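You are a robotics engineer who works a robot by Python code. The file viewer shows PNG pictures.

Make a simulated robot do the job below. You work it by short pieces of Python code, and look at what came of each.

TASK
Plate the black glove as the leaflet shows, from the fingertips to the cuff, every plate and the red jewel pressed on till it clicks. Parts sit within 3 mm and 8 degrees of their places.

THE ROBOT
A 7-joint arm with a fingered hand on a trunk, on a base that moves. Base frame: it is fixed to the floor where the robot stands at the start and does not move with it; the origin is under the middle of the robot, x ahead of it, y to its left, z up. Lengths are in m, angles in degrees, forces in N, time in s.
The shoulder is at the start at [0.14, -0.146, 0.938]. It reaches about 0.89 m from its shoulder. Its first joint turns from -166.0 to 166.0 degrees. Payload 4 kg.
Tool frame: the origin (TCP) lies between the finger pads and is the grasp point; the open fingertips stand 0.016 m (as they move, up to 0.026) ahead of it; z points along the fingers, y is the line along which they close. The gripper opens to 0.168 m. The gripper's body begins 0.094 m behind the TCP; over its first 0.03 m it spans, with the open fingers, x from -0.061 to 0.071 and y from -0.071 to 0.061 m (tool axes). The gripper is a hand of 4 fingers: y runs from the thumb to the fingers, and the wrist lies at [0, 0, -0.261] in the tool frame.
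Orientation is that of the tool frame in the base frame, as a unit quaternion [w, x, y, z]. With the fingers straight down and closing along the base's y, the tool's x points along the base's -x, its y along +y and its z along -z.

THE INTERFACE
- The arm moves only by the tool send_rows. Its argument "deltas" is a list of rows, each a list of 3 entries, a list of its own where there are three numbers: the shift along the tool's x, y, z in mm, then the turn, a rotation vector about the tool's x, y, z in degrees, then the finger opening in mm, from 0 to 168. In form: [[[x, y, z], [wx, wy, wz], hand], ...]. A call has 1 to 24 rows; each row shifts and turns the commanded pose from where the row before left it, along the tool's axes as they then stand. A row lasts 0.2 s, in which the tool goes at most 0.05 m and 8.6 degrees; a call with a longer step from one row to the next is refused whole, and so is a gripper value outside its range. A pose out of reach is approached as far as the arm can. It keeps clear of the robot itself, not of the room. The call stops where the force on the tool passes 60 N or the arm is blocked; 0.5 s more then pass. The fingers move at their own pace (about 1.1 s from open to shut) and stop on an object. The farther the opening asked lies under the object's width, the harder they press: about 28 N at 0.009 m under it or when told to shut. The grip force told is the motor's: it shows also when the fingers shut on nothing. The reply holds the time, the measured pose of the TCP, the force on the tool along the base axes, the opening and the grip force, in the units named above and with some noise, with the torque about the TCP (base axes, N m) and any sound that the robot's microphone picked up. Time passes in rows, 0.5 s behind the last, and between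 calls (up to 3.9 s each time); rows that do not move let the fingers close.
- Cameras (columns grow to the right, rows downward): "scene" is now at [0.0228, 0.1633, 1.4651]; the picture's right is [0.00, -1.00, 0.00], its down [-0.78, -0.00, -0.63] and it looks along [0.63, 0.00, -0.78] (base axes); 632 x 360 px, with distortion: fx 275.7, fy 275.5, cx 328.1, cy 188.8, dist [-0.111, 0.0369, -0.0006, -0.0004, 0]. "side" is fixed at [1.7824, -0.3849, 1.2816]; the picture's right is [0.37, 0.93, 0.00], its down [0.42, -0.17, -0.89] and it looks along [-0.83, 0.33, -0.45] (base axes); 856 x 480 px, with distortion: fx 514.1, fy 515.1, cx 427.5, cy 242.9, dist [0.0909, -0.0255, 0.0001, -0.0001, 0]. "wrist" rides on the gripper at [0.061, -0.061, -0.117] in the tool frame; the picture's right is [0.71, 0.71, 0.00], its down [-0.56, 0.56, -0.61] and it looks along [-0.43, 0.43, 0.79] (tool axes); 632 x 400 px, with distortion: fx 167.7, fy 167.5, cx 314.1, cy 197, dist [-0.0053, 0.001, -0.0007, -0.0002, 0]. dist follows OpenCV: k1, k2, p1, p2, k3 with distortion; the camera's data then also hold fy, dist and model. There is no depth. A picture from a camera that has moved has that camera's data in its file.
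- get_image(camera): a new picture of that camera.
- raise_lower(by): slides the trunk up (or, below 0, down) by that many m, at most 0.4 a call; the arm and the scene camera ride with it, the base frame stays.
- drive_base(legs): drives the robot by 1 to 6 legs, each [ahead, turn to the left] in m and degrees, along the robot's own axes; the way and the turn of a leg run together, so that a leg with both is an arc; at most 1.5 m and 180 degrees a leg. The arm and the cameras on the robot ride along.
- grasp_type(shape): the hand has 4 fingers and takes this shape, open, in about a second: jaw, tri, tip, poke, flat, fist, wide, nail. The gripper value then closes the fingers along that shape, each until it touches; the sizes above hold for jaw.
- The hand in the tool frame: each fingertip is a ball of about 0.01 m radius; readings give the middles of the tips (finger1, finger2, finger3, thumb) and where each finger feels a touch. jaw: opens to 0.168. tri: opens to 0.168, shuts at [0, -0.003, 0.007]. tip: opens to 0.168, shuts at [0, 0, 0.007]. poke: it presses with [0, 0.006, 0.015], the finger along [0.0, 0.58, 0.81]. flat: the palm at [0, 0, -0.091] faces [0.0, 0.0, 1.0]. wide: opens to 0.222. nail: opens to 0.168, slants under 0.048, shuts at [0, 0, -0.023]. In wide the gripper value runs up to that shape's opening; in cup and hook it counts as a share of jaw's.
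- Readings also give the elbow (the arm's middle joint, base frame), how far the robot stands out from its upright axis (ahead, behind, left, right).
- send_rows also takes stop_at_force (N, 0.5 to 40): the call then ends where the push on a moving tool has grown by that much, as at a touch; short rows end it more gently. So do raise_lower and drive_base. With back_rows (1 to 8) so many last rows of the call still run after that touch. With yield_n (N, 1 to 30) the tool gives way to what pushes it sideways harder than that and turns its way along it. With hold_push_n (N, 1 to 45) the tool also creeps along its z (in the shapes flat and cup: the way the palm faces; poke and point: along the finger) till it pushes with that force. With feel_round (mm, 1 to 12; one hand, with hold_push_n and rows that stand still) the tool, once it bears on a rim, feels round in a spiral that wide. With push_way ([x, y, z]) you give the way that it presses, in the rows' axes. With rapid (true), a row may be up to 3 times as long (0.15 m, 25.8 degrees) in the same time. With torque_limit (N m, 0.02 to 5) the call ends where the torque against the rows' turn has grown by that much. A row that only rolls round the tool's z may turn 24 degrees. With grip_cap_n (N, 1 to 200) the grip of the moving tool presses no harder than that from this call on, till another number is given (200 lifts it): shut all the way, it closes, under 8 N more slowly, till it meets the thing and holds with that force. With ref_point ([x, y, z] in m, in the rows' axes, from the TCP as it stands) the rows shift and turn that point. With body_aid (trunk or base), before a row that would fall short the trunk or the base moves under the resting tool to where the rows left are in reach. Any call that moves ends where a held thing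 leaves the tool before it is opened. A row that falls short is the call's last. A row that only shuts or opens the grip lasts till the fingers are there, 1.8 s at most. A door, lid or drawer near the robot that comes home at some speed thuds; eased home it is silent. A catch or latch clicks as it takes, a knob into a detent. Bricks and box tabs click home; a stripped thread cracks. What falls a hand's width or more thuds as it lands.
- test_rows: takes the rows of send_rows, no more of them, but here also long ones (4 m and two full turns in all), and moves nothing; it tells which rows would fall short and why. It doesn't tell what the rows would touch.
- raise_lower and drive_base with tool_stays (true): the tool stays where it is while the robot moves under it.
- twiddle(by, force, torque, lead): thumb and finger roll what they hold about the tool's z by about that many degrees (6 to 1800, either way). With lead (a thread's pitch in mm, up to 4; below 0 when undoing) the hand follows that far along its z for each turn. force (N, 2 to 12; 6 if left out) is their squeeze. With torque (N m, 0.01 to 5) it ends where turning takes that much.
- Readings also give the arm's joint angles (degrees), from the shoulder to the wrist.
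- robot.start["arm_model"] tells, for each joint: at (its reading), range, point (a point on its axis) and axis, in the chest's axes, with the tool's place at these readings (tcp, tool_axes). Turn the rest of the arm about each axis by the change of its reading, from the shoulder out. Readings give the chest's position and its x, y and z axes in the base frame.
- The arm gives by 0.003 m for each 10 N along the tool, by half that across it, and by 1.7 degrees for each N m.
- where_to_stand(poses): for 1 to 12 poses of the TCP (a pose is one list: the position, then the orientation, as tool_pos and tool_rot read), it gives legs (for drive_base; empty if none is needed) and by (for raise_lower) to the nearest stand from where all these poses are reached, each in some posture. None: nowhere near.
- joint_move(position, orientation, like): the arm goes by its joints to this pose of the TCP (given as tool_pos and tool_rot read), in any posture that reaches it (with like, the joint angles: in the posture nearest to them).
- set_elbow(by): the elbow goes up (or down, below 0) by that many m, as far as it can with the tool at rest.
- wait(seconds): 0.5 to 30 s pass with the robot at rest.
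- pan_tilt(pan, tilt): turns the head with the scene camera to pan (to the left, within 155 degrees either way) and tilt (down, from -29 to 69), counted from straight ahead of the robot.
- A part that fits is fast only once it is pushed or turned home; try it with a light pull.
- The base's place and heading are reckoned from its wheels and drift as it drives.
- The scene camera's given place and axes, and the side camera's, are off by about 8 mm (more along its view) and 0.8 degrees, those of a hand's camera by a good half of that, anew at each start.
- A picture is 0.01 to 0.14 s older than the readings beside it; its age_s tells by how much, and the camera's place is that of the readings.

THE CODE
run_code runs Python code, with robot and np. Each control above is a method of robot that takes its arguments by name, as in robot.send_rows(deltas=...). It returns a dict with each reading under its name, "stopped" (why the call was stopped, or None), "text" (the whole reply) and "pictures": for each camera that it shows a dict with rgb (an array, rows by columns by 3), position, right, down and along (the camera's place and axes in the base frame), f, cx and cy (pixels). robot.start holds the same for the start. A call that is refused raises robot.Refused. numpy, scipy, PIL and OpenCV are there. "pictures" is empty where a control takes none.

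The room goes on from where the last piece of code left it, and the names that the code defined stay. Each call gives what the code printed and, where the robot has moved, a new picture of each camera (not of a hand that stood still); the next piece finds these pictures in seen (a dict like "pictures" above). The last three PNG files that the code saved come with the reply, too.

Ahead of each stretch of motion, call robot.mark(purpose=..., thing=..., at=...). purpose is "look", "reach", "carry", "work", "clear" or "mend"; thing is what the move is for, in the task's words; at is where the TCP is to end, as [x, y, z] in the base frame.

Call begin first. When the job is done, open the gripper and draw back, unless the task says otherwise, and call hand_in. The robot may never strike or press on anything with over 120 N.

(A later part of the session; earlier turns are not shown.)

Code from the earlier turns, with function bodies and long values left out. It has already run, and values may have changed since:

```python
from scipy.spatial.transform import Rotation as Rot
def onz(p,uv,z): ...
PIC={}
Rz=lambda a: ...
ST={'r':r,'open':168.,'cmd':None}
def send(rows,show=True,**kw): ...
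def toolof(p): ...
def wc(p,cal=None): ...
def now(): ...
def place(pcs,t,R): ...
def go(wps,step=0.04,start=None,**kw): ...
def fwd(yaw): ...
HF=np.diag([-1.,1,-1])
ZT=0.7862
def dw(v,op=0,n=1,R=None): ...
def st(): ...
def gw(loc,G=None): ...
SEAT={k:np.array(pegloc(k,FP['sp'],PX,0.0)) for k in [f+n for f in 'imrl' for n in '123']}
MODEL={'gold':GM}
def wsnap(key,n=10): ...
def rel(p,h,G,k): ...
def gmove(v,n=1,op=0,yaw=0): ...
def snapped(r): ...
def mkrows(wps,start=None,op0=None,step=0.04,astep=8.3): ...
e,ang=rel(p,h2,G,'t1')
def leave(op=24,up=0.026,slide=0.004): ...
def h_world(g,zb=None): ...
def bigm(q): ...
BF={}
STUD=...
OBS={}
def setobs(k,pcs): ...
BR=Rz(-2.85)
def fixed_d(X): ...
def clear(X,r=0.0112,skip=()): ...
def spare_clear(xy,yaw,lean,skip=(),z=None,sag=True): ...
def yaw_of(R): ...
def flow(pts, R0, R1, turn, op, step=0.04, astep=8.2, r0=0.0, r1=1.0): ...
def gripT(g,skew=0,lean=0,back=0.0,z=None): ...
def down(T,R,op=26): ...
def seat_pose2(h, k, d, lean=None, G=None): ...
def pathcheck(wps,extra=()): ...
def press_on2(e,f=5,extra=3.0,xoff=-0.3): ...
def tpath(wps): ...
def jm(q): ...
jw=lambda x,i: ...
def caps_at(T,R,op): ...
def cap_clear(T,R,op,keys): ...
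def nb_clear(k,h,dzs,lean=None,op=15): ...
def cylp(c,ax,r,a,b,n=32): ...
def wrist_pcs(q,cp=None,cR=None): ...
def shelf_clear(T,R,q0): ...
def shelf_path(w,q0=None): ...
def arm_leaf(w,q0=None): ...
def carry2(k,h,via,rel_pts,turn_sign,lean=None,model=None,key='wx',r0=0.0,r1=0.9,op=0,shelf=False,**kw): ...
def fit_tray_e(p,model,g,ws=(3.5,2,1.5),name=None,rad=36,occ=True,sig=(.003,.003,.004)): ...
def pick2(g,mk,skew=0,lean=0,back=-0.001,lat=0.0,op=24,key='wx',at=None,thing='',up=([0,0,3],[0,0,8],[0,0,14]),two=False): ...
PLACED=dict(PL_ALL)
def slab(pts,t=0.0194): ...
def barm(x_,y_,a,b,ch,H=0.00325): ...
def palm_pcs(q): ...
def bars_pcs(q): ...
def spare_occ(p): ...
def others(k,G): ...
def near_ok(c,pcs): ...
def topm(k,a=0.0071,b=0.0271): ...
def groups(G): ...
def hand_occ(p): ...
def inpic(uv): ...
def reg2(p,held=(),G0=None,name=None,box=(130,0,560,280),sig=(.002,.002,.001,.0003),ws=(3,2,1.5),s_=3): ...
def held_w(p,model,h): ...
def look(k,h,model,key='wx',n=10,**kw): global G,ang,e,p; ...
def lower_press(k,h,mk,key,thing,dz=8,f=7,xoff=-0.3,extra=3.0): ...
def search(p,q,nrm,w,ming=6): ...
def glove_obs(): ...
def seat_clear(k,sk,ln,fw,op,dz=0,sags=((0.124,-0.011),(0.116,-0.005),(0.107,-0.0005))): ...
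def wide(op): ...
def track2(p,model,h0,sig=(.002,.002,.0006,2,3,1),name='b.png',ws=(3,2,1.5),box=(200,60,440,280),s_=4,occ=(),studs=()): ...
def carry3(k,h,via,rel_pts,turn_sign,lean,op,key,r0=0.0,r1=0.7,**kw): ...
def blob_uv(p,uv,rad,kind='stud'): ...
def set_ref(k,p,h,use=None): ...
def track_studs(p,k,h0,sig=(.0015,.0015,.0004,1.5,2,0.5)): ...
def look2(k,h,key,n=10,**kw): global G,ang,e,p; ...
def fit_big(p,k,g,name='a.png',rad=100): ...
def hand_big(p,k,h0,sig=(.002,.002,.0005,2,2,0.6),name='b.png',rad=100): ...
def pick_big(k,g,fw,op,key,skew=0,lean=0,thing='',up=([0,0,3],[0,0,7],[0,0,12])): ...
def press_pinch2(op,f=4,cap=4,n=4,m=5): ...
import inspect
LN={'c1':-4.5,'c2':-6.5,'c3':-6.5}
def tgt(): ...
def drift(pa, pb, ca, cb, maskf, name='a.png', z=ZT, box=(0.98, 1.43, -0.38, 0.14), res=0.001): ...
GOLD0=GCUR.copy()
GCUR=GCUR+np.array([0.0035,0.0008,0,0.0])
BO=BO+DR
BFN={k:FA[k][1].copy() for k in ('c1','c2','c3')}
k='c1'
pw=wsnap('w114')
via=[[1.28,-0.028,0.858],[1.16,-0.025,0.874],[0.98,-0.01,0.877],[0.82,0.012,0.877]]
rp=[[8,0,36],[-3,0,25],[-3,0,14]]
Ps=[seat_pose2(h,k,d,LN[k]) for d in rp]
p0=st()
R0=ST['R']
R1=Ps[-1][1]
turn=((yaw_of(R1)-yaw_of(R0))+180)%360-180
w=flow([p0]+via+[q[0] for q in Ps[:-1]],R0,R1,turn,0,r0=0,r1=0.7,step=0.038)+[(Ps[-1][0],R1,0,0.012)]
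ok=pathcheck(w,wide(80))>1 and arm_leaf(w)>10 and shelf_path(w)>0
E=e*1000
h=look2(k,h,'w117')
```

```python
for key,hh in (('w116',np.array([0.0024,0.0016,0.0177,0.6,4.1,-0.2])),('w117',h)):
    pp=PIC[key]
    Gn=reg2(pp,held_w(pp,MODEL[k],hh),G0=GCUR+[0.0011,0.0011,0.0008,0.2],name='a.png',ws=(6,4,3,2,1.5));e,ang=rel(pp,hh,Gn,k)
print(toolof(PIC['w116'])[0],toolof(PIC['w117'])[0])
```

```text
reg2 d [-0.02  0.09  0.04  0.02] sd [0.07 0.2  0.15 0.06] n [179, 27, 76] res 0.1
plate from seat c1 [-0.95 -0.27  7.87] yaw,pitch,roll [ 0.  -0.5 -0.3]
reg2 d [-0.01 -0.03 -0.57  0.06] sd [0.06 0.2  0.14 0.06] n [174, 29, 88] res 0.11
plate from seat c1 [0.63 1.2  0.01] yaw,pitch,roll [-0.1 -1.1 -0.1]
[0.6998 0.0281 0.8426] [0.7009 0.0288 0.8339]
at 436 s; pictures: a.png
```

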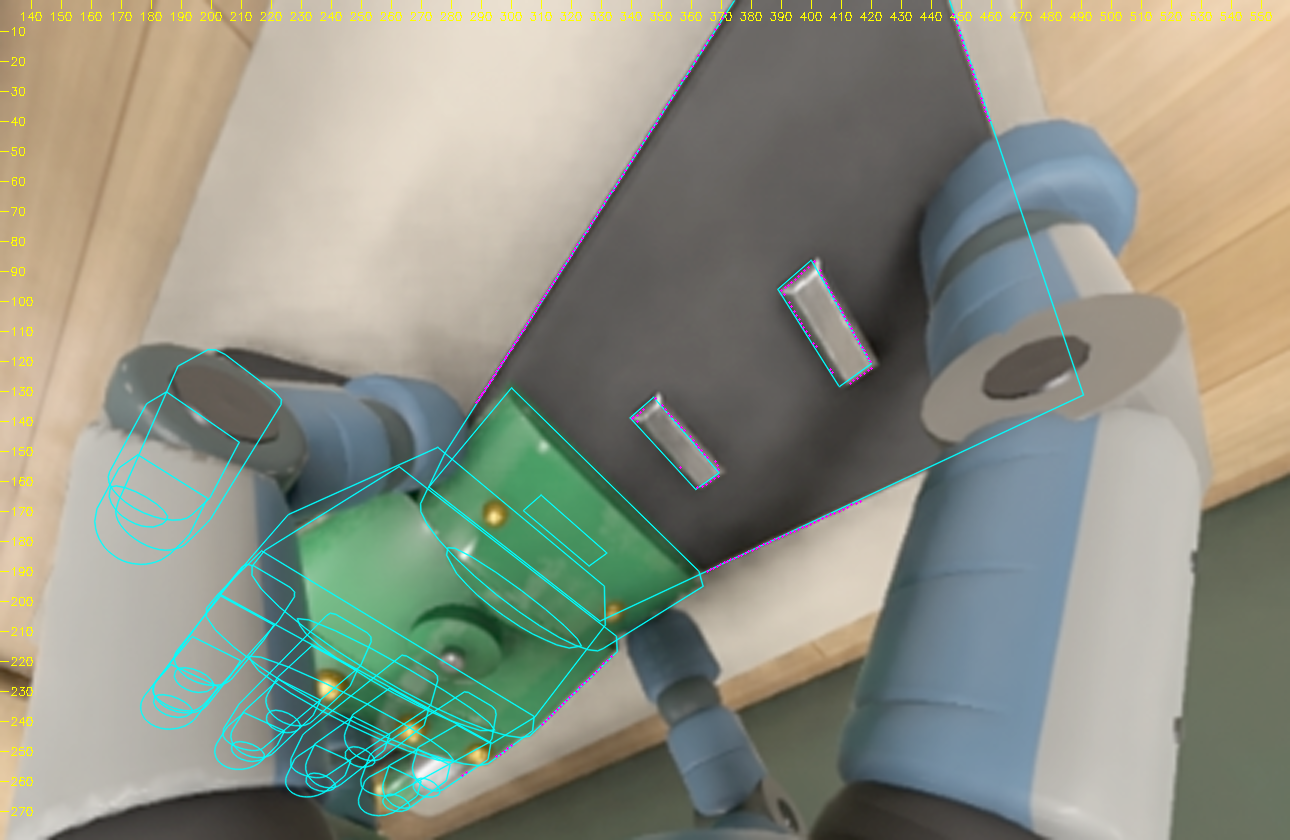

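```python
st();r=send(gmove([-0.4,-0.8,-1],1)+gmove([0,0,-3],3),stop_at_force=8);print('SNAP' if snapped(r) else 'NO SNAP',r['fingertips'])
pp=wsnap('w118');h=track_studs(pp,k,h);G=reg2(pp,held_w(pp,MODEL[k],h),G0=Gn,name='a.png',ws=(5,3,2,1.5));e,ang=rel(pp,h,G,k)
```

```text
t 436.6 p [0.6993 0.0285 0.8331] yaw -3.0 z [ 0.092  0.002 -0.996] F [-0.2, 1.7, 11.6] T [0.0, -0.51, 0.0] w 0.0727 g 3.8 q [-50.8, 34.3, 63.0, 55.1, 11.4, 62.6, 6.2] chest z 1.1087 ['touch: [[0.1068, 0.0002, 0.0066], [0.0007, 0.0394, 0.0087], [-0.1096, -0.0006, 0.0052], [0.0014, -0.0366, 0.0084]]', "joints allow a turn about the tool's z of: [220.0, -190.0]", 'heard: snap']
SNAP [[0.1067, 0.0004, 0.0005], [-0.001, 0.0459, 0.0061], [-0.1099, -0.0001, -0.0021], [0.0, -0.0443, 0.0061]]
 stud shift px [[0.1, 1.4], [0.3, 1.0]]
in hand mm [ 1.7  2.5 17.5] deg [ 0.8  4.1 -0.1]
reg2 d [0.77 0.38 0.14 0.02] sd [0.07 0.21 0.14 0.06] n [173, 29, 73] res 0.11
plate from seat c1 [ 0.55  1.61 -1.01] yaw,pitch,roll [ 0.  -1.3  0.2]
at 437 s; pictures: scene, wrist, side, a.png
```

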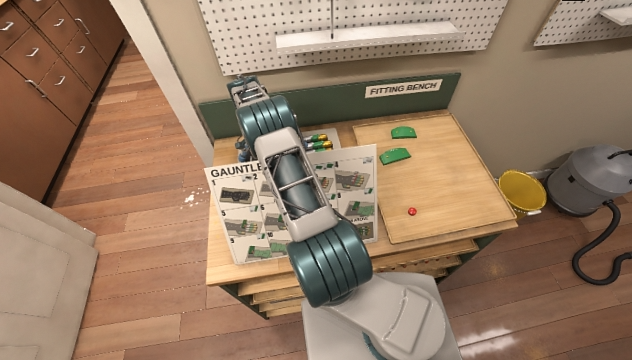

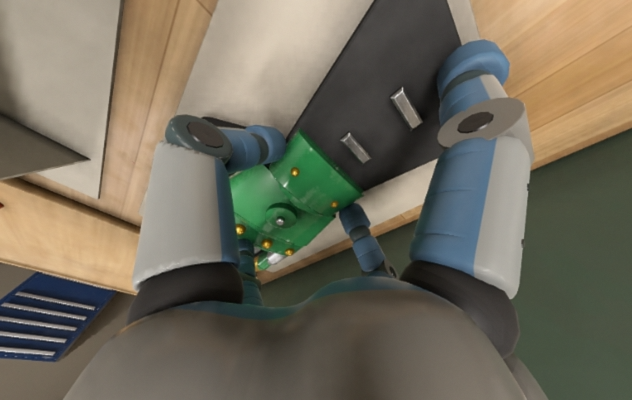

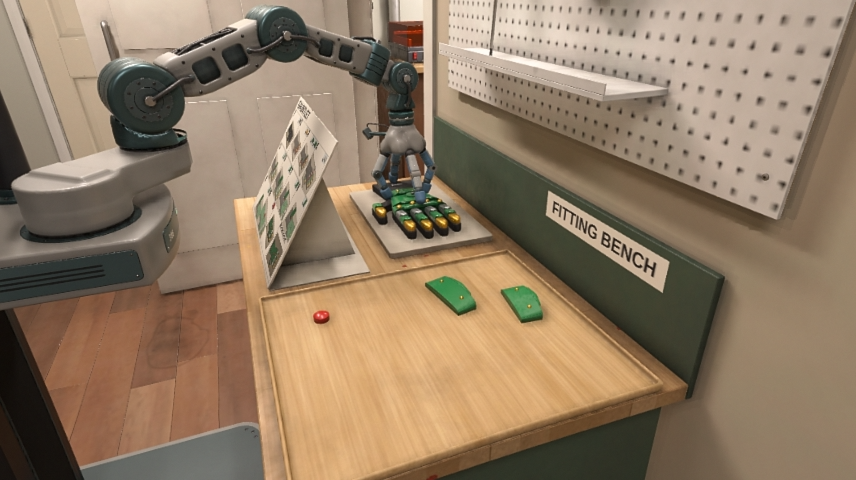

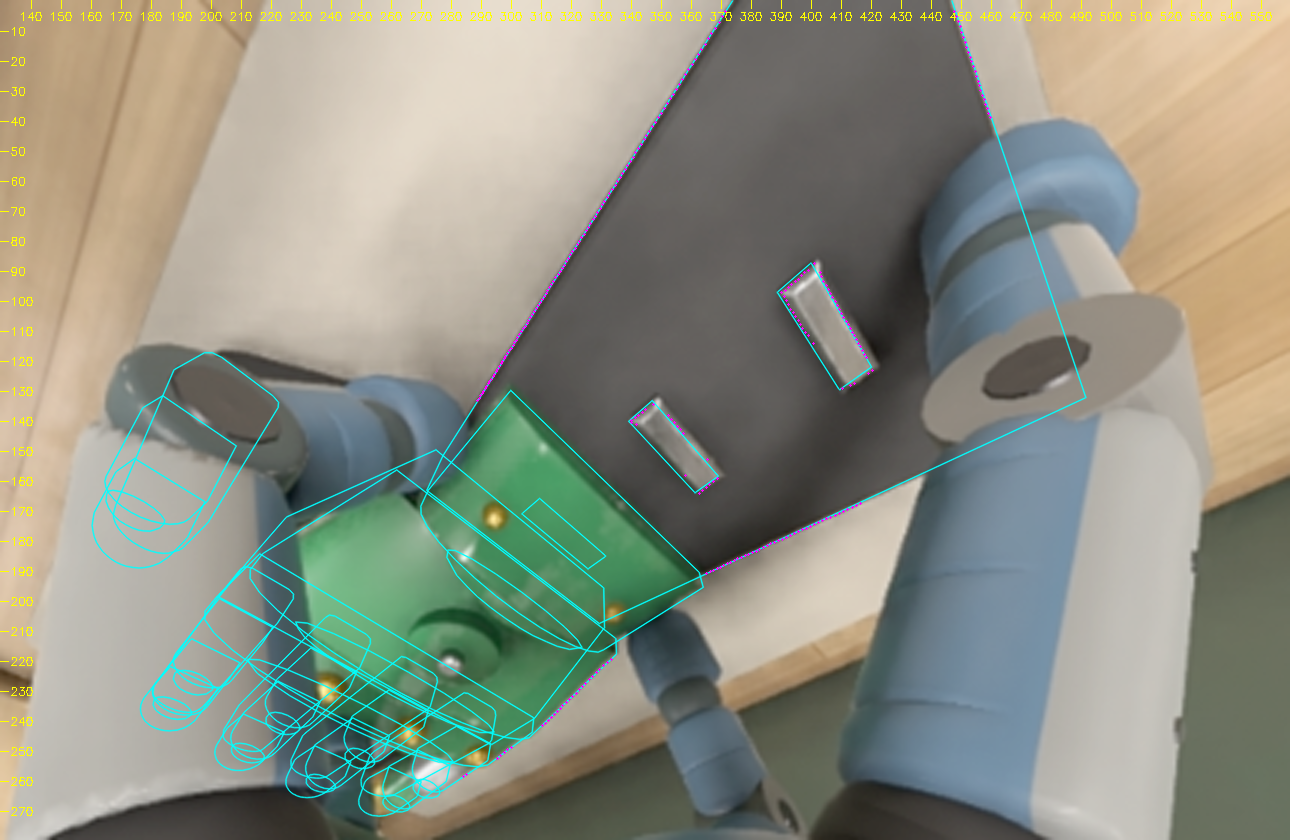

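```python
GCUR=GOLD0+np.array([0.0035,0.0008,0,0])+np.array([0.0012,0.0012,0.0005,0.22])
PLACED['c1']='c1'
for k_ in list(OBS):
    if k_[0]=='P' or k_=='glove': OBS.pop(k_)
glove_obs()
k='c2';op=108;g=BFN[k]+[0,0.001,0]
T,R1=gripT(g,0,LN[k],back=0.024)
w0=leave(84,0.034,0.004);R0=ST['R'];turn=yaw_of(R1)-yaw_of(R0)
w1=flow([w0[-1][0],[0.78,0.018,0.878],[0.92,-0.008,0.878],[1.08,-0.02,0.868],[1.17,0.0,0.848],T+[0,0,0.024]],R0,R1,turn,op,r0=0.35,r1=0.95,step=0.04)
w=w0+w1
print([x[0].round(3).tolist() for x in w])
ok=pathcheck(w,wide(op))>1 and arm_leaf(w)>10 and shelf_path(w+[(T,R1)])>0
n_=len(mkrows(w,start=now())[0]);print(ok,n_);tpath(w1+[(T,R1,op)])
if ok and n_<=24:
    robot.mark(purpose='clear',thing='first cuff plate',at=w0[-1][0].tolist())
    rows,end=mkrows(w,start=now())
    go(w0)
    robot.mark(purpose='reach',thing='second cuff plate',at=T.tolist())
    go(w1);pw=wsnap('w119');g=fit_big(pw,k,g)
```

```text
[[0.701, 0.029, 0.835], [0.701, 0.029, 0.837], [0.701, 0.029, 0.842], [0.701, 0.029, 0.867], [0.721, 0.027, 0.871], [0.745, 0.023, 0.875], [0.771, 0.019, 0.878], [0.801, 0.014, 0.878], [0.833, 0.008, 0.878], [0.866, 0.001, 0.878], [0.901, -0.006, 0.878], [0.937, -0.01, 0.878], [0.973, -0.014, 0.877], [1.009, -0.017, 0.874], [1.045, -0.019, 0.871], [1.078, -0.02, 0.868], [1.111, -0.017, 0.864], [1.141, -0.011, 0.857], [1.165, -0.002, 0.85], [1.182, 0.009, 0.84], [1.193, 0.024, 0.829]]
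path 21 {'leaflet': (56.9, 13, 11), 'wall': (8.7, 20, 0), 'shelf': (36.7, 7, 13), 'tray': (14.1, 20, 3)}
arm-leaflet [68, 70, 73, 88, 94, 100, 105, 108, 110, 111, 112, 112, 111, 108, 105, 106, 109, 113, 114, 105, 91] [ -10.   44.   63.   55.   -5.   56. -112.] 0.0
shelf (conservative by 4 mm) [43.0, 41.9, 38.6, 27.0, 28.1, 30.4, 32.8, 34.3, 37.0, 40.3, 46.1, 50.1, 54.0, 57.7, 60.6, 62.4, 61.0, 56.8, 52.5, 48.5, 45.3, 64.8] [ -10.   43.   66.   54.   -5.   53. -112.] 0.0
True 21
18 every row is in reach
t 437.9 p [0.7027 0.0265 0.8625] yaw -3.0 z [ 0.08  -0.006 -0.997] F [0.5, 0.0, 0.9] T [0.0, -0.05, -0.01] w 0.0826 g 0.1 q [-52.0, 36.5, 59.6, 55.3, 10.9, 66.0, 5.3] chest z 1.1057 ["joints allow a turn about the tool's z of: [220.0, -190.0]"]
  cam-pose [0.7018 0.0272 0.8615] err mm [ 0.7 -2.  -5.4] deg [-0.4   0.83  0.1 ] rows 4
t 441.8 p [1.1955 0.0225 0.8277] yaw 79.3 z [ 0.022  0.111 -0.994] F [1.1, -0.1, -0.4] T [0.01, 0.0, 0.01] w 0.1067 g 0.1 q [-10.8, 44.7, 63.8, 54.3, -5.3, 55.8, -112.0] chest z 1.1061 ["joints allow a turn about the tool's z of: [280.0, -60.0]"]
  cam-pose [1.1944 0.0231 0.8288] err mm [ 1.7 -0.6  0. ] deg [ 0.06  0.05 -0.16] rows 17
fit [ 1.1955  0.0496 78.5911] res 0.38 202
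at 442 s; pictures: scene, wrist, side, a.png
```

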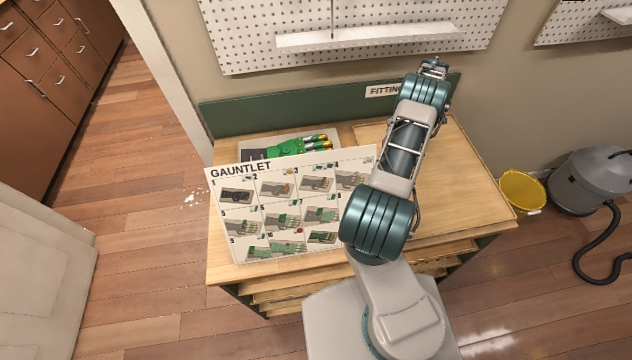

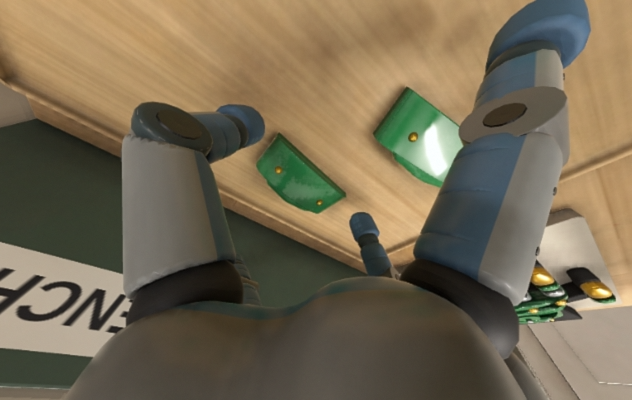

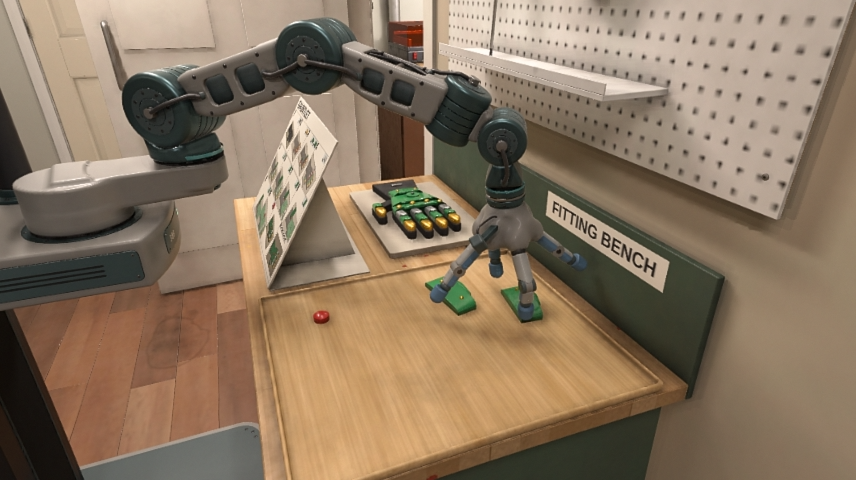

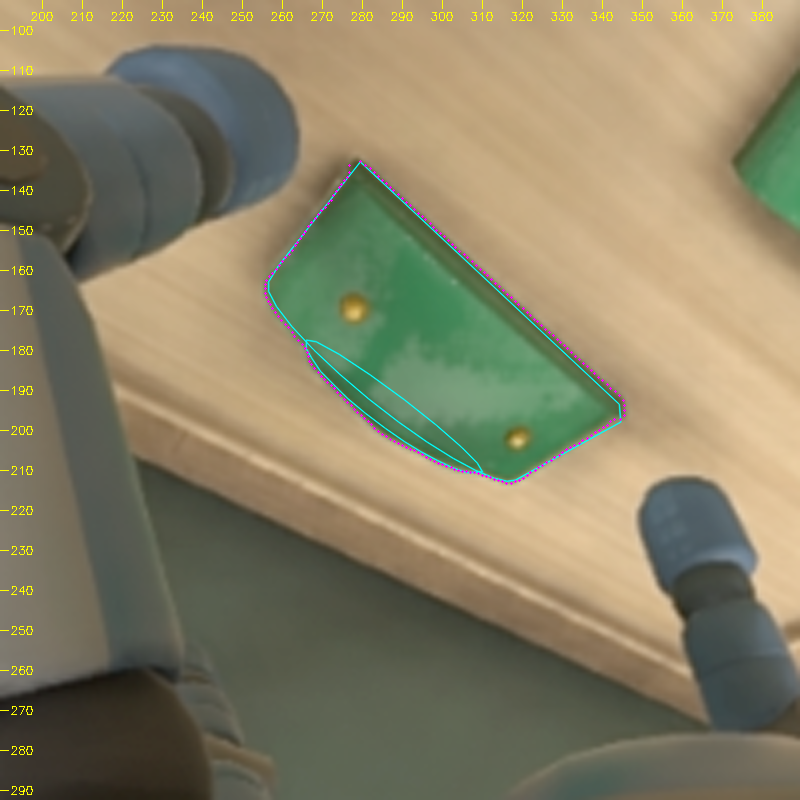

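```python
c_=wc(pw);f_=pw['rgb'].astype(float);pts=[]
for x in range(230,362,6):
    y0=int(207.5+(x-225)*0.468);col=(f_[y0-6:y0+7,x,0]);gr=np.abs(np.diff(col));i=np.argmax(gr);ww=gr[max(i-1,0):i+2];pts.append([x,y0-6+0.5+(np.arange(max(i-1,0),max(i-1,0)+len(ww))*ww).sum()/ww.sum()])
X=onz(c_,pts,0.780);V=(X-BO)@BR;print(V[:,1].round(4),V[:,0].round(2))
g3c=fit_big(pw,'c3',BFN['c3'],name='b.png')
setobs('c2',place(MODEL['c2']+STUD['c2'],np.r_[g[:2],ZT],Rz(g[2])))
for b in (0.012,0.014,0.016,0.018):
    T,R1=gripT(g,0,LN[k],back=b);S=T+R1@[-0.1242,0,-0.0128]
    print(b,'wall clear',round((np.median(V[:,1])-((S-BO)@BR)[1]-0.0112)*1000,1),spare_clear(g[:2]-b*fwd(g[2])[:2],g[2],LN[k],skip=(k,),sag=False)[1],[clear(T+R1@[a,0,b_],skip=(k,)) for a,b_ in ((0.116,-0.005),(0.107,0))])
```

```text
[0.5376 0.5381 0.5372 0.5377 0.5377 0.5378 0.5382 0.5372 0.5379 0.5375 0.5378 0.5381 0.5378 0.5383 0.5372 0.5379 0.5376 0.5379 0.5385 0.5373 0.538  0.5375] [ 0.16  0.15  0.14  0.13  0.12  0.11  0.1   0.09  0.08  0.07  0.06  0.05  0.04  0.02  0.01 -0.   -0.02 -0.03 -0.05 -0.06 -0.08 -0.1 ]
fit [ 1.122  -0.0508 94.9618] res 0.34 184
0.012 wall clear 1.3 (np.float64(4.2), 'floor') [(np.float64(-0.8), 'floor'), (-9.2, 'c3')]
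0.014 wall clear 3.3 (np.float64(4.2), 'floor') [(np.float64(-0.8), 'floor'), (-7.4, 'c3')]
0.016 wall clear 5.2 (np.float64(4.2), 'floor') [(np.float64(-0.8), 'floor'), (-5.5, 'c3')]
0.018 wall clear 7.2 (np.float64(4.2), 'floor') [(np.float64(-0.8), 'floor'), (np.float64(-4.8), 'floor')]
at 442 s; pictures: b.png
```

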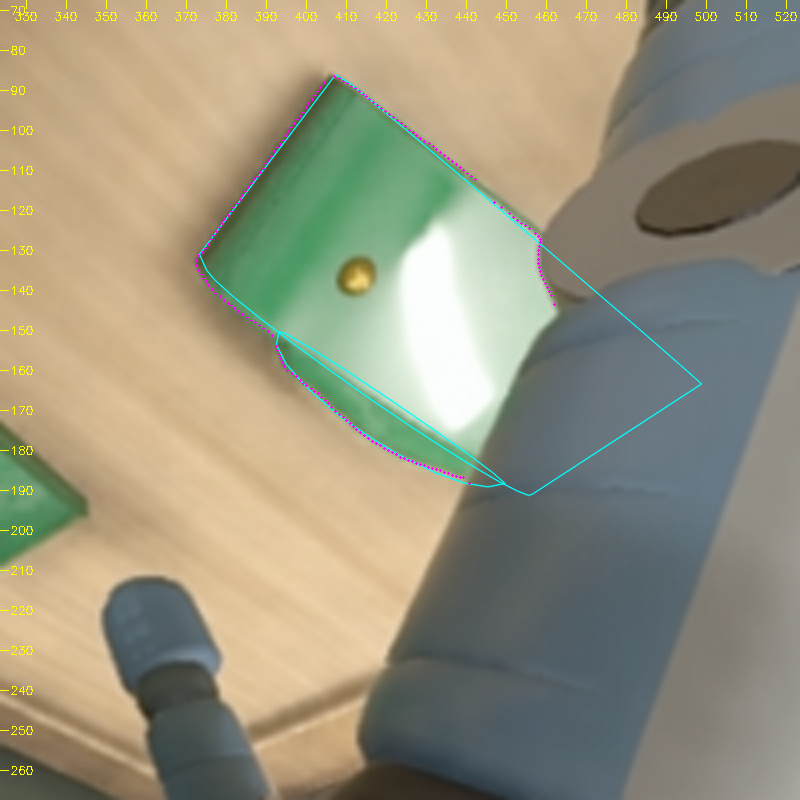

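```python
T,R1=gripT(g,0,LN[k],back=0.0165)
go([(T+[0,0,0.012]-0.003*fwd(g[2]),R1,op,0.012),(T+[0,0,0.0015],R1,op,0.0055)])
pw=wsnap('w120',6);g=fit_big(pw,k,g,name='b.png');print(h_world(g))
robot.mark(purpose='work',thing='second cuff plate',at=(T+[0.012,-0.025,0.0015]).tolist())
Z=[[0,0,0],[0,0,0]];st()
r=send([Z+[0]]*4+dw([2,-4,0],0,1)+dw([8,-17,0],0,3)+dw([2,-4,0],0,1)+[Z+[0]]+[Z+[op]],grip_cap_n=4);print(r['fingertips'])
pw=wsnap('w121');g=fit_big(pw,k,g+[0.012,-0.025,0]);print(h_world(g))
```

```text
t 442.9 p [1.1904 0.0321 0.8047] yaw 78.4 z [ 0.021  0.113 -0.993] F [-0.3, 0.1, -0.7] T [0.0, 0.0, 0.0] w 0.1067 g 0.2 q [-9.4, 41.8, 67.6, 52.1, -4.7, 54.2, -110.2] chest z 1.1061 ["joints allow a turn about the tool's z of: [280.0, -60.0]"]
  cam-pose [1.1902 0.032  0.8048] err mm [-1.9 -0.7 -1.5] deg [ 0.13  0.04 -0.06] rows 4
fit [ 1.1967  0.0483 79.9266] res 0.42 224
[-0.015  -0.0031  0.0204  1.4062  6.6212  0.0989]
t 447.0 p [1.202  0.0072 0.8037] yaw 78.4 z [ 0.02   0.114 -0.993] F [-0.4, -0.2, -0.1] T [0.03, 0.02, 0.0] w 0.1067 g 0.1 q [-12.9, 48.9, 65.7, 55.9, -5.2, 52.4, -113.6] chest z 1.1084 ['mean force: [-0.39, 0.55, 1.32]', "joints allow a turn about the tool's z of: [280.0, -60.0]"]
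[[0.1224, -0.0007, -0.0122], [0.0005, 0.0643, 0.0062], [-0.1231, 0.0002, -0.0116], [-0.0002, -0.0622, 0.006]]
fit [ 1.2033  0.0256 77.2176] res 0.43 207
[-0.016   0.0024  0.0217 -1.3295  6.6196 -0.2699]
at 447 s; pictures: scene, wrist, side, b.png, a.png
```

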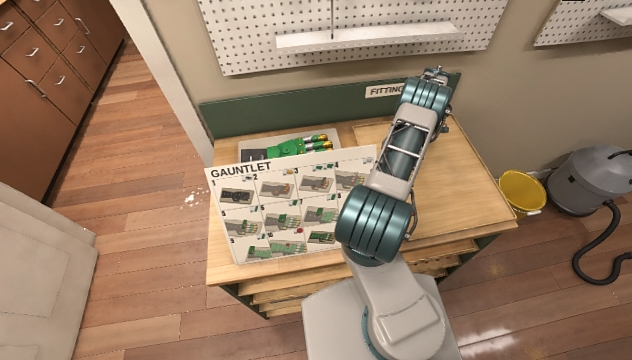

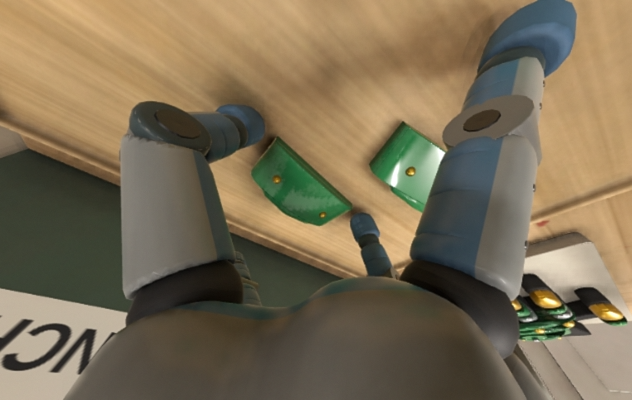

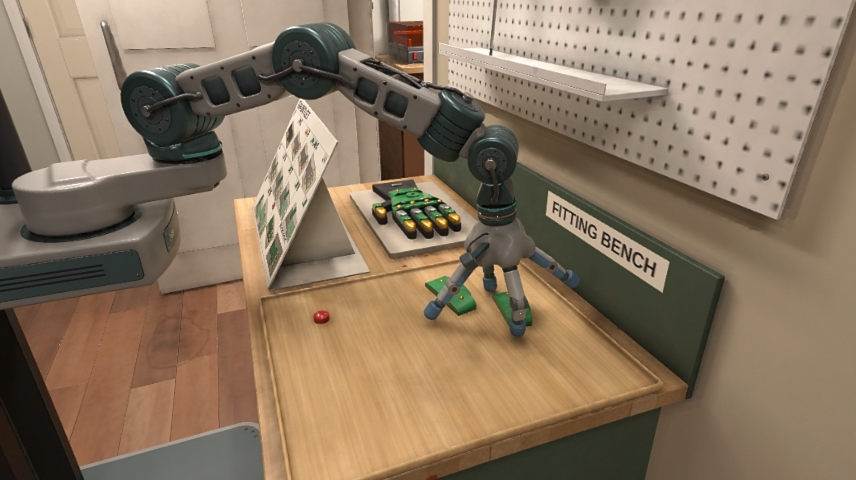

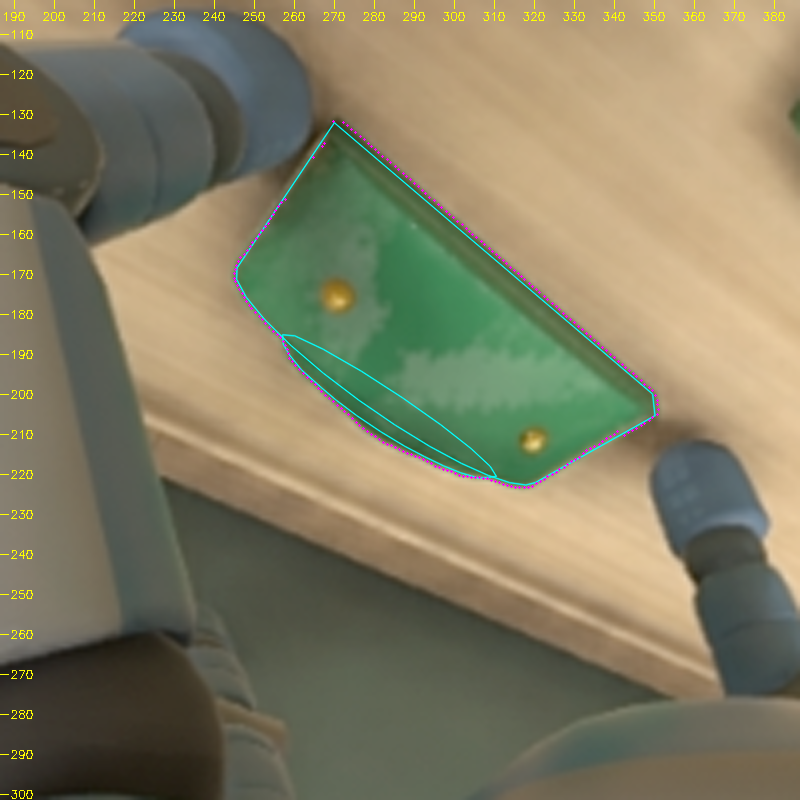

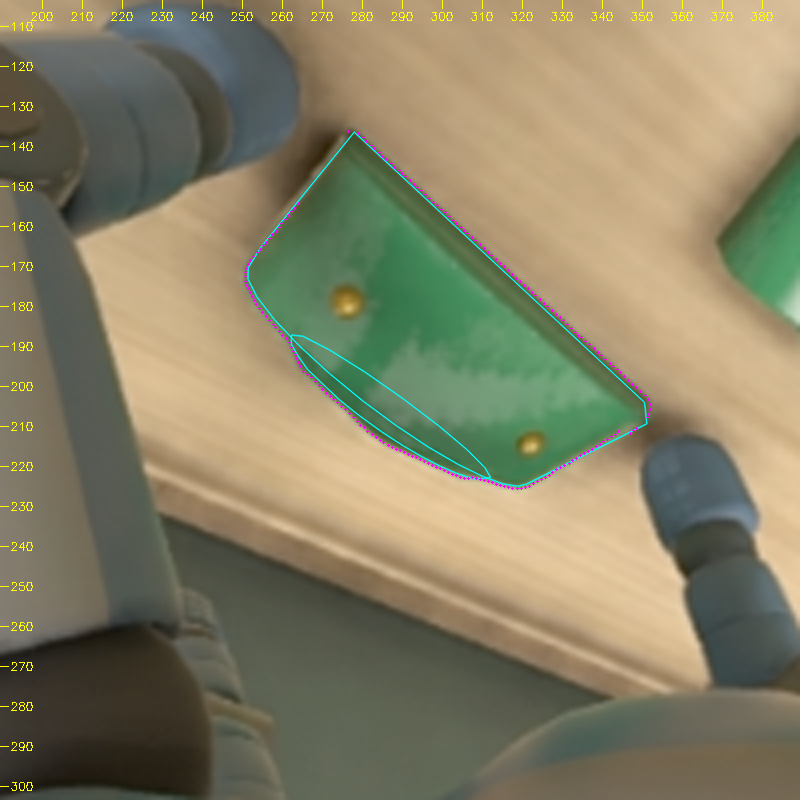

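```python
T,R1=gripT(g,0,LN[k],back=-0.0015);S=T+R1@[-0.1242,0,-0.0128]
print('wall clear',round((0.5377-((S-BO)@BR)[1]-0.0112)*1000,1),[clear(T+R1@[a,0,b_],skip=(k,'floor')) for a,b_ in ((0.124,-0.011),(0.116,-0.005),(0.107,0))],[OBS['c3'][0].query(T+R1@[a,0,b_])[0]-0.0112 for a,b_ in ((0.124,-0.011),(0.116,-0.005),(0.107,0))])
robot.mark(purpose='reach',thing='second cuff plate',at=T.tolist())
go([(T+[0,0,0.0],R1,op,0.007)]);r=press_pinch2(op,n=3)
pw=wsnap('w122');g3=fit_big(pw,k,g);h0=h_world(g3);print(h0,ST['r']['gripper_force'],ST['r']['grip_width'])
```

```text
wall clear 11.9 [(np.float64(4.2), 'floor'), (np.float64(-0.8), 'floor'), (np.float64(-4.8), 'floor')] [0.019406954596403785, 0.010827078360669809, 0.0018899449731594117]
t 448.2 p [1.2026 0.0264 0.8047] yaw 77.4 z [ 0.025  0.112 -0.993] F [0.2, 0.3, -0.6] T [-0.02, -0.02, 0.0] w 0.1067 g 0.1 q [-9.3, 43.1, 68.4, 50.6, -4.8, 54.9, -110.4] chest z 1.1084 ["joints allow a turn about the tool's z of: [280.0, -60.0]"]
  cam-pose [1.2021 0.0267 0.8057] err mm [-1.4  0.3  0.9] deg [0.12 0.17 0.13] rows 3
t 450.3 p [1.2033 0.0271 0.8029] yaw 77.4 z [ 0.025  0.115 -0.993] F [-0.3, -0.4, 3.6] T [-0.03, 0.0, 0.04] w 0.0891 g 4.1 q [-9.1, 42.7, 68.7, 50.4, -4.5, 54.7, -110.5] chest z 1.1084 ['mean force: [0.13, -0.31, 3.47]', 'touch: [-, [0.0029, 0.0515, 0.0122], -, [0.0031, -0.0509, 0.0129]]', "joints allow a turn about the tool's z of: [280.0, -60.0]"]
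  tips [[0.1227, 0.0006, -0.0119], [0.0002, 0.0548, 0.006], [-0.1228, -0.0002, -0.0112], [0.0001, -0.0534, 0.0064]]
fit [ 1.2014  0.0255 76.3377] res 0.3 181
[ 0.0034  0.0014  0.0168 -1.0932  6.6761 -0.0388] 4.1 0.0891
at 450 s; pictures: scene, wrist, side, a.png
```

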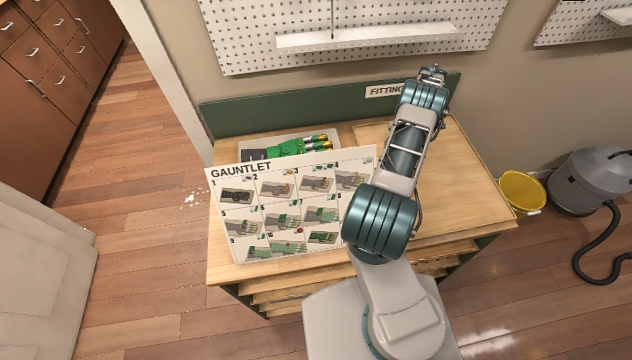

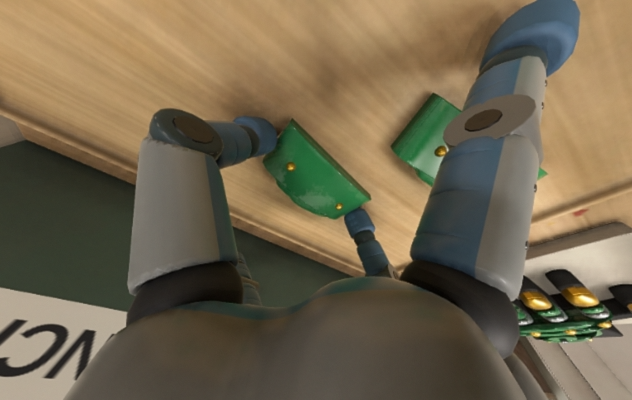

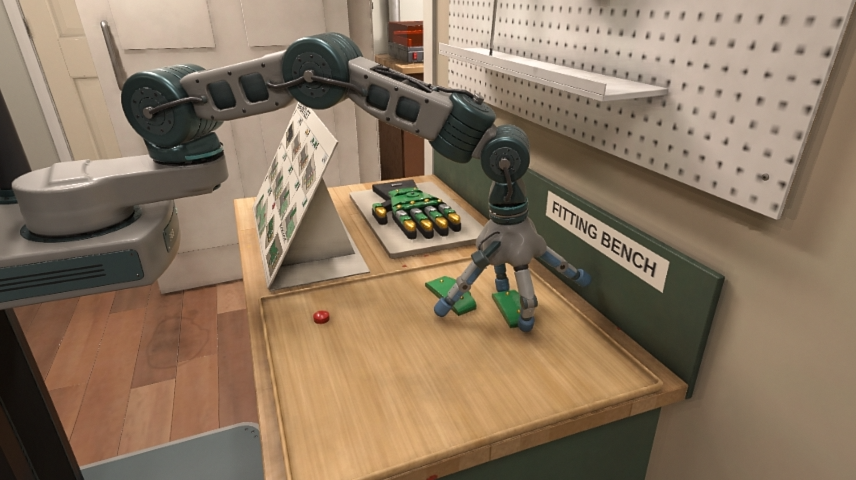

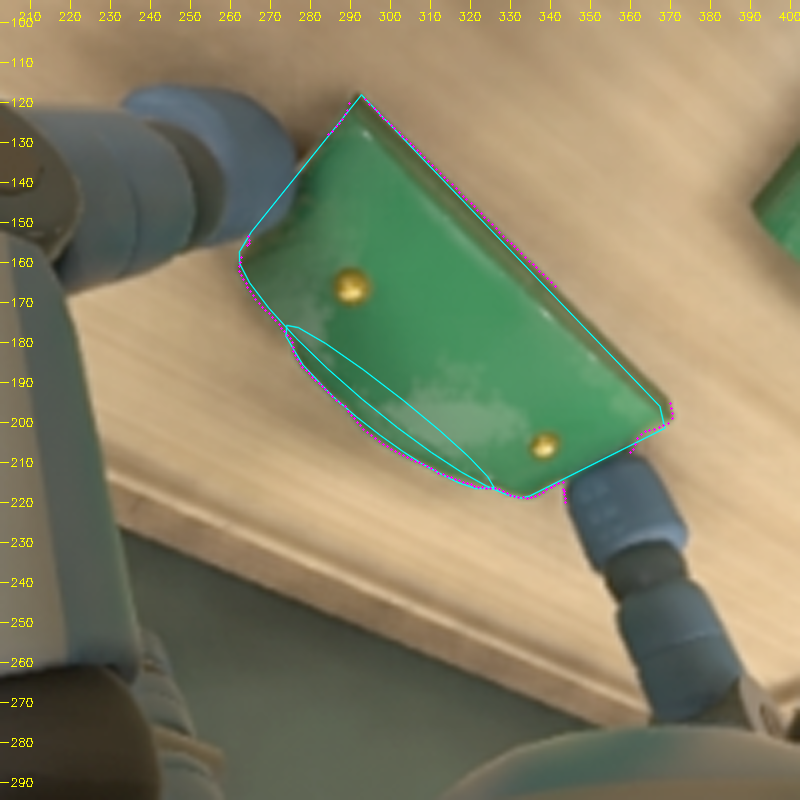

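```python
robot.mark(purpose='carry',thing='second cuff plate',at=(gw(SEAT[k],GCUR)+[0,0,0.017]).tolist())
st();r=send(sum([dw(v) for v in ([0,0,2],[0,0,4],[0,-2,7],[0,-5,12])],[]));print('  tips',r['fingertips'])
pw=wsnap('w123');h1=h0.copy();h1[2]+=0.0005;h=hand_big(pw,k,h1)
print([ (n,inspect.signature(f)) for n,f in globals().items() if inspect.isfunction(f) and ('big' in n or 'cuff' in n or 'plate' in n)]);print({k_:BF[k_] for k_ in BF})
```

```text
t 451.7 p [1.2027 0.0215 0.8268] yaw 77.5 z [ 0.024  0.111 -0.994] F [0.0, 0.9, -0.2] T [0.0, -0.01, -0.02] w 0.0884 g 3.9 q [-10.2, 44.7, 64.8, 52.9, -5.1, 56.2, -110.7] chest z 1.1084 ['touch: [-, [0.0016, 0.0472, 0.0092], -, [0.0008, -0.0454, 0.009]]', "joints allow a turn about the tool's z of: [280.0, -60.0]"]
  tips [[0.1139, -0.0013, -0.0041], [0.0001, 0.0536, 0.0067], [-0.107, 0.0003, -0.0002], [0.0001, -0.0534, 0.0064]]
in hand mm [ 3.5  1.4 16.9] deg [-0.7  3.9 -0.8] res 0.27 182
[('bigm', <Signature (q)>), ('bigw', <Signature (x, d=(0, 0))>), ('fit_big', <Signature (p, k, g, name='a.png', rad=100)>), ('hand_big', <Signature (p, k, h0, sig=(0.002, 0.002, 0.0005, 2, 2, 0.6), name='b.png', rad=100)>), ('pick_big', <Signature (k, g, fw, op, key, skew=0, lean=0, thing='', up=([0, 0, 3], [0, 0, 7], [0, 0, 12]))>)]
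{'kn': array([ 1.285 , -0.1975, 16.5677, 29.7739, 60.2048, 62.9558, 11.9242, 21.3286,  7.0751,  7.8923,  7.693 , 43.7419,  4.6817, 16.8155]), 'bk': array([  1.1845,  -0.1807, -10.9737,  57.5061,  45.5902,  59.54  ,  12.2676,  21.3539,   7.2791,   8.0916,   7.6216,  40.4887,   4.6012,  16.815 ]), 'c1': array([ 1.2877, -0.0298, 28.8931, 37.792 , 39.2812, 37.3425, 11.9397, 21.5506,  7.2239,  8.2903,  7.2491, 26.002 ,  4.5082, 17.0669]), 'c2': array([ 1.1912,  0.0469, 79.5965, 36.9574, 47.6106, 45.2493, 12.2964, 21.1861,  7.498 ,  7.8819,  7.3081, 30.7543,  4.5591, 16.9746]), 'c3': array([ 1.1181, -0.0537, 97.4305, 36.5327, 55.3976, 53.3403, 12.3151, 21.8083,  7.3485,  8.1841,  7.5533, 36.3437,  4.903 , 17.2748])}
at 452 s; pictures: scene, wrist, side, b.png
```

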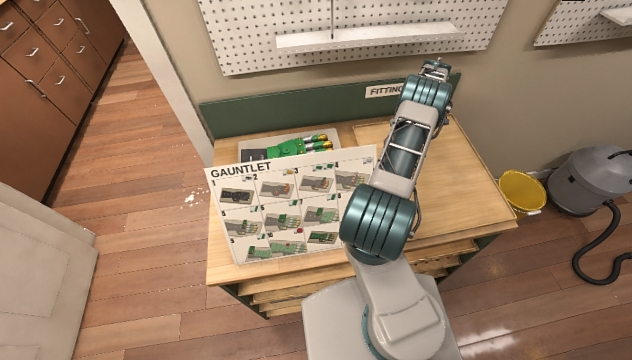

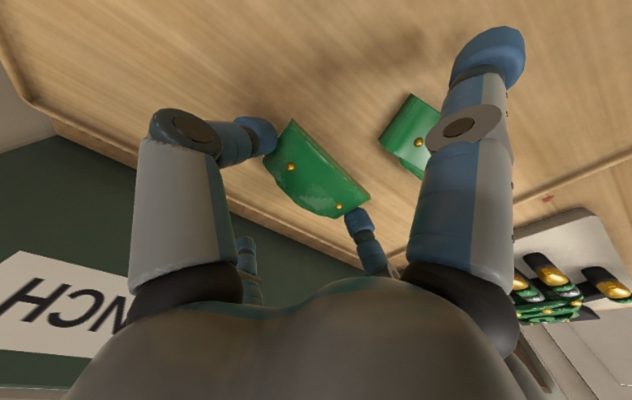

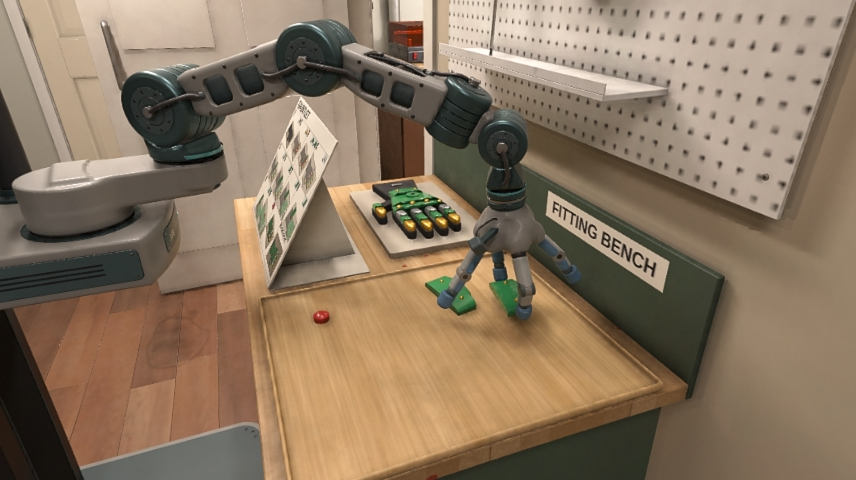

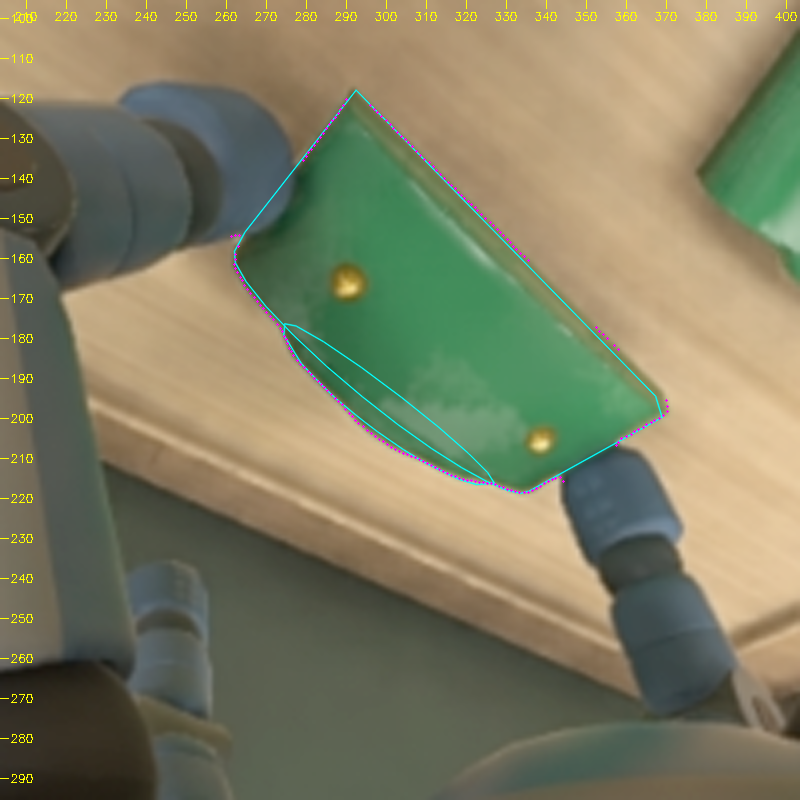

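```python
for k_ in ('c2','c3'):
    q=BF[k_][3:].copy();q[0]=37.9;m=bigm(q);MODEL[k_]=m[0] if isinstance(m,tuple) else m
    print(np.vstack(MODEL[k_]).min(0),np.vstack(MODEL[k_]).max(0))
pp=PIC['w122'];g3=fit_big(pp,k,g,name='a.png')
t_,R_=toolof(pp)
a_=R_.T@(np.r_[g3[:2],ZT]-t_);B_=HF.T@R_.T@Rz(g3[2]);h0=np.r_[a_,Rot.from_matrix(B_).as_euler('ZYX',degrees=True)];print(h0)
h=hand_big(pw,k,h0+[0,0,0.0003,0,0,0],sig=(.002,.002,.0005,2,1,0.6))
```

```text
[-0.0189 -0.0476  0.    ] [0.0263 0.0476 0.0215]
[-0.0189 -0.0554  0.    ] [0.0265 0.0554 0.0222]
fit [ 1.201   0.0252 77.335 ] res 0.21 181
[ 0.0038  0.0017  0.0168 -0.0891  6.6758  0.0779]
in hand mm [ 3.8  1.6 17. ] deg [-0.1  5.6 -0.6] res 0.22 182
at 452 s; pictures: a.png, b.png
```

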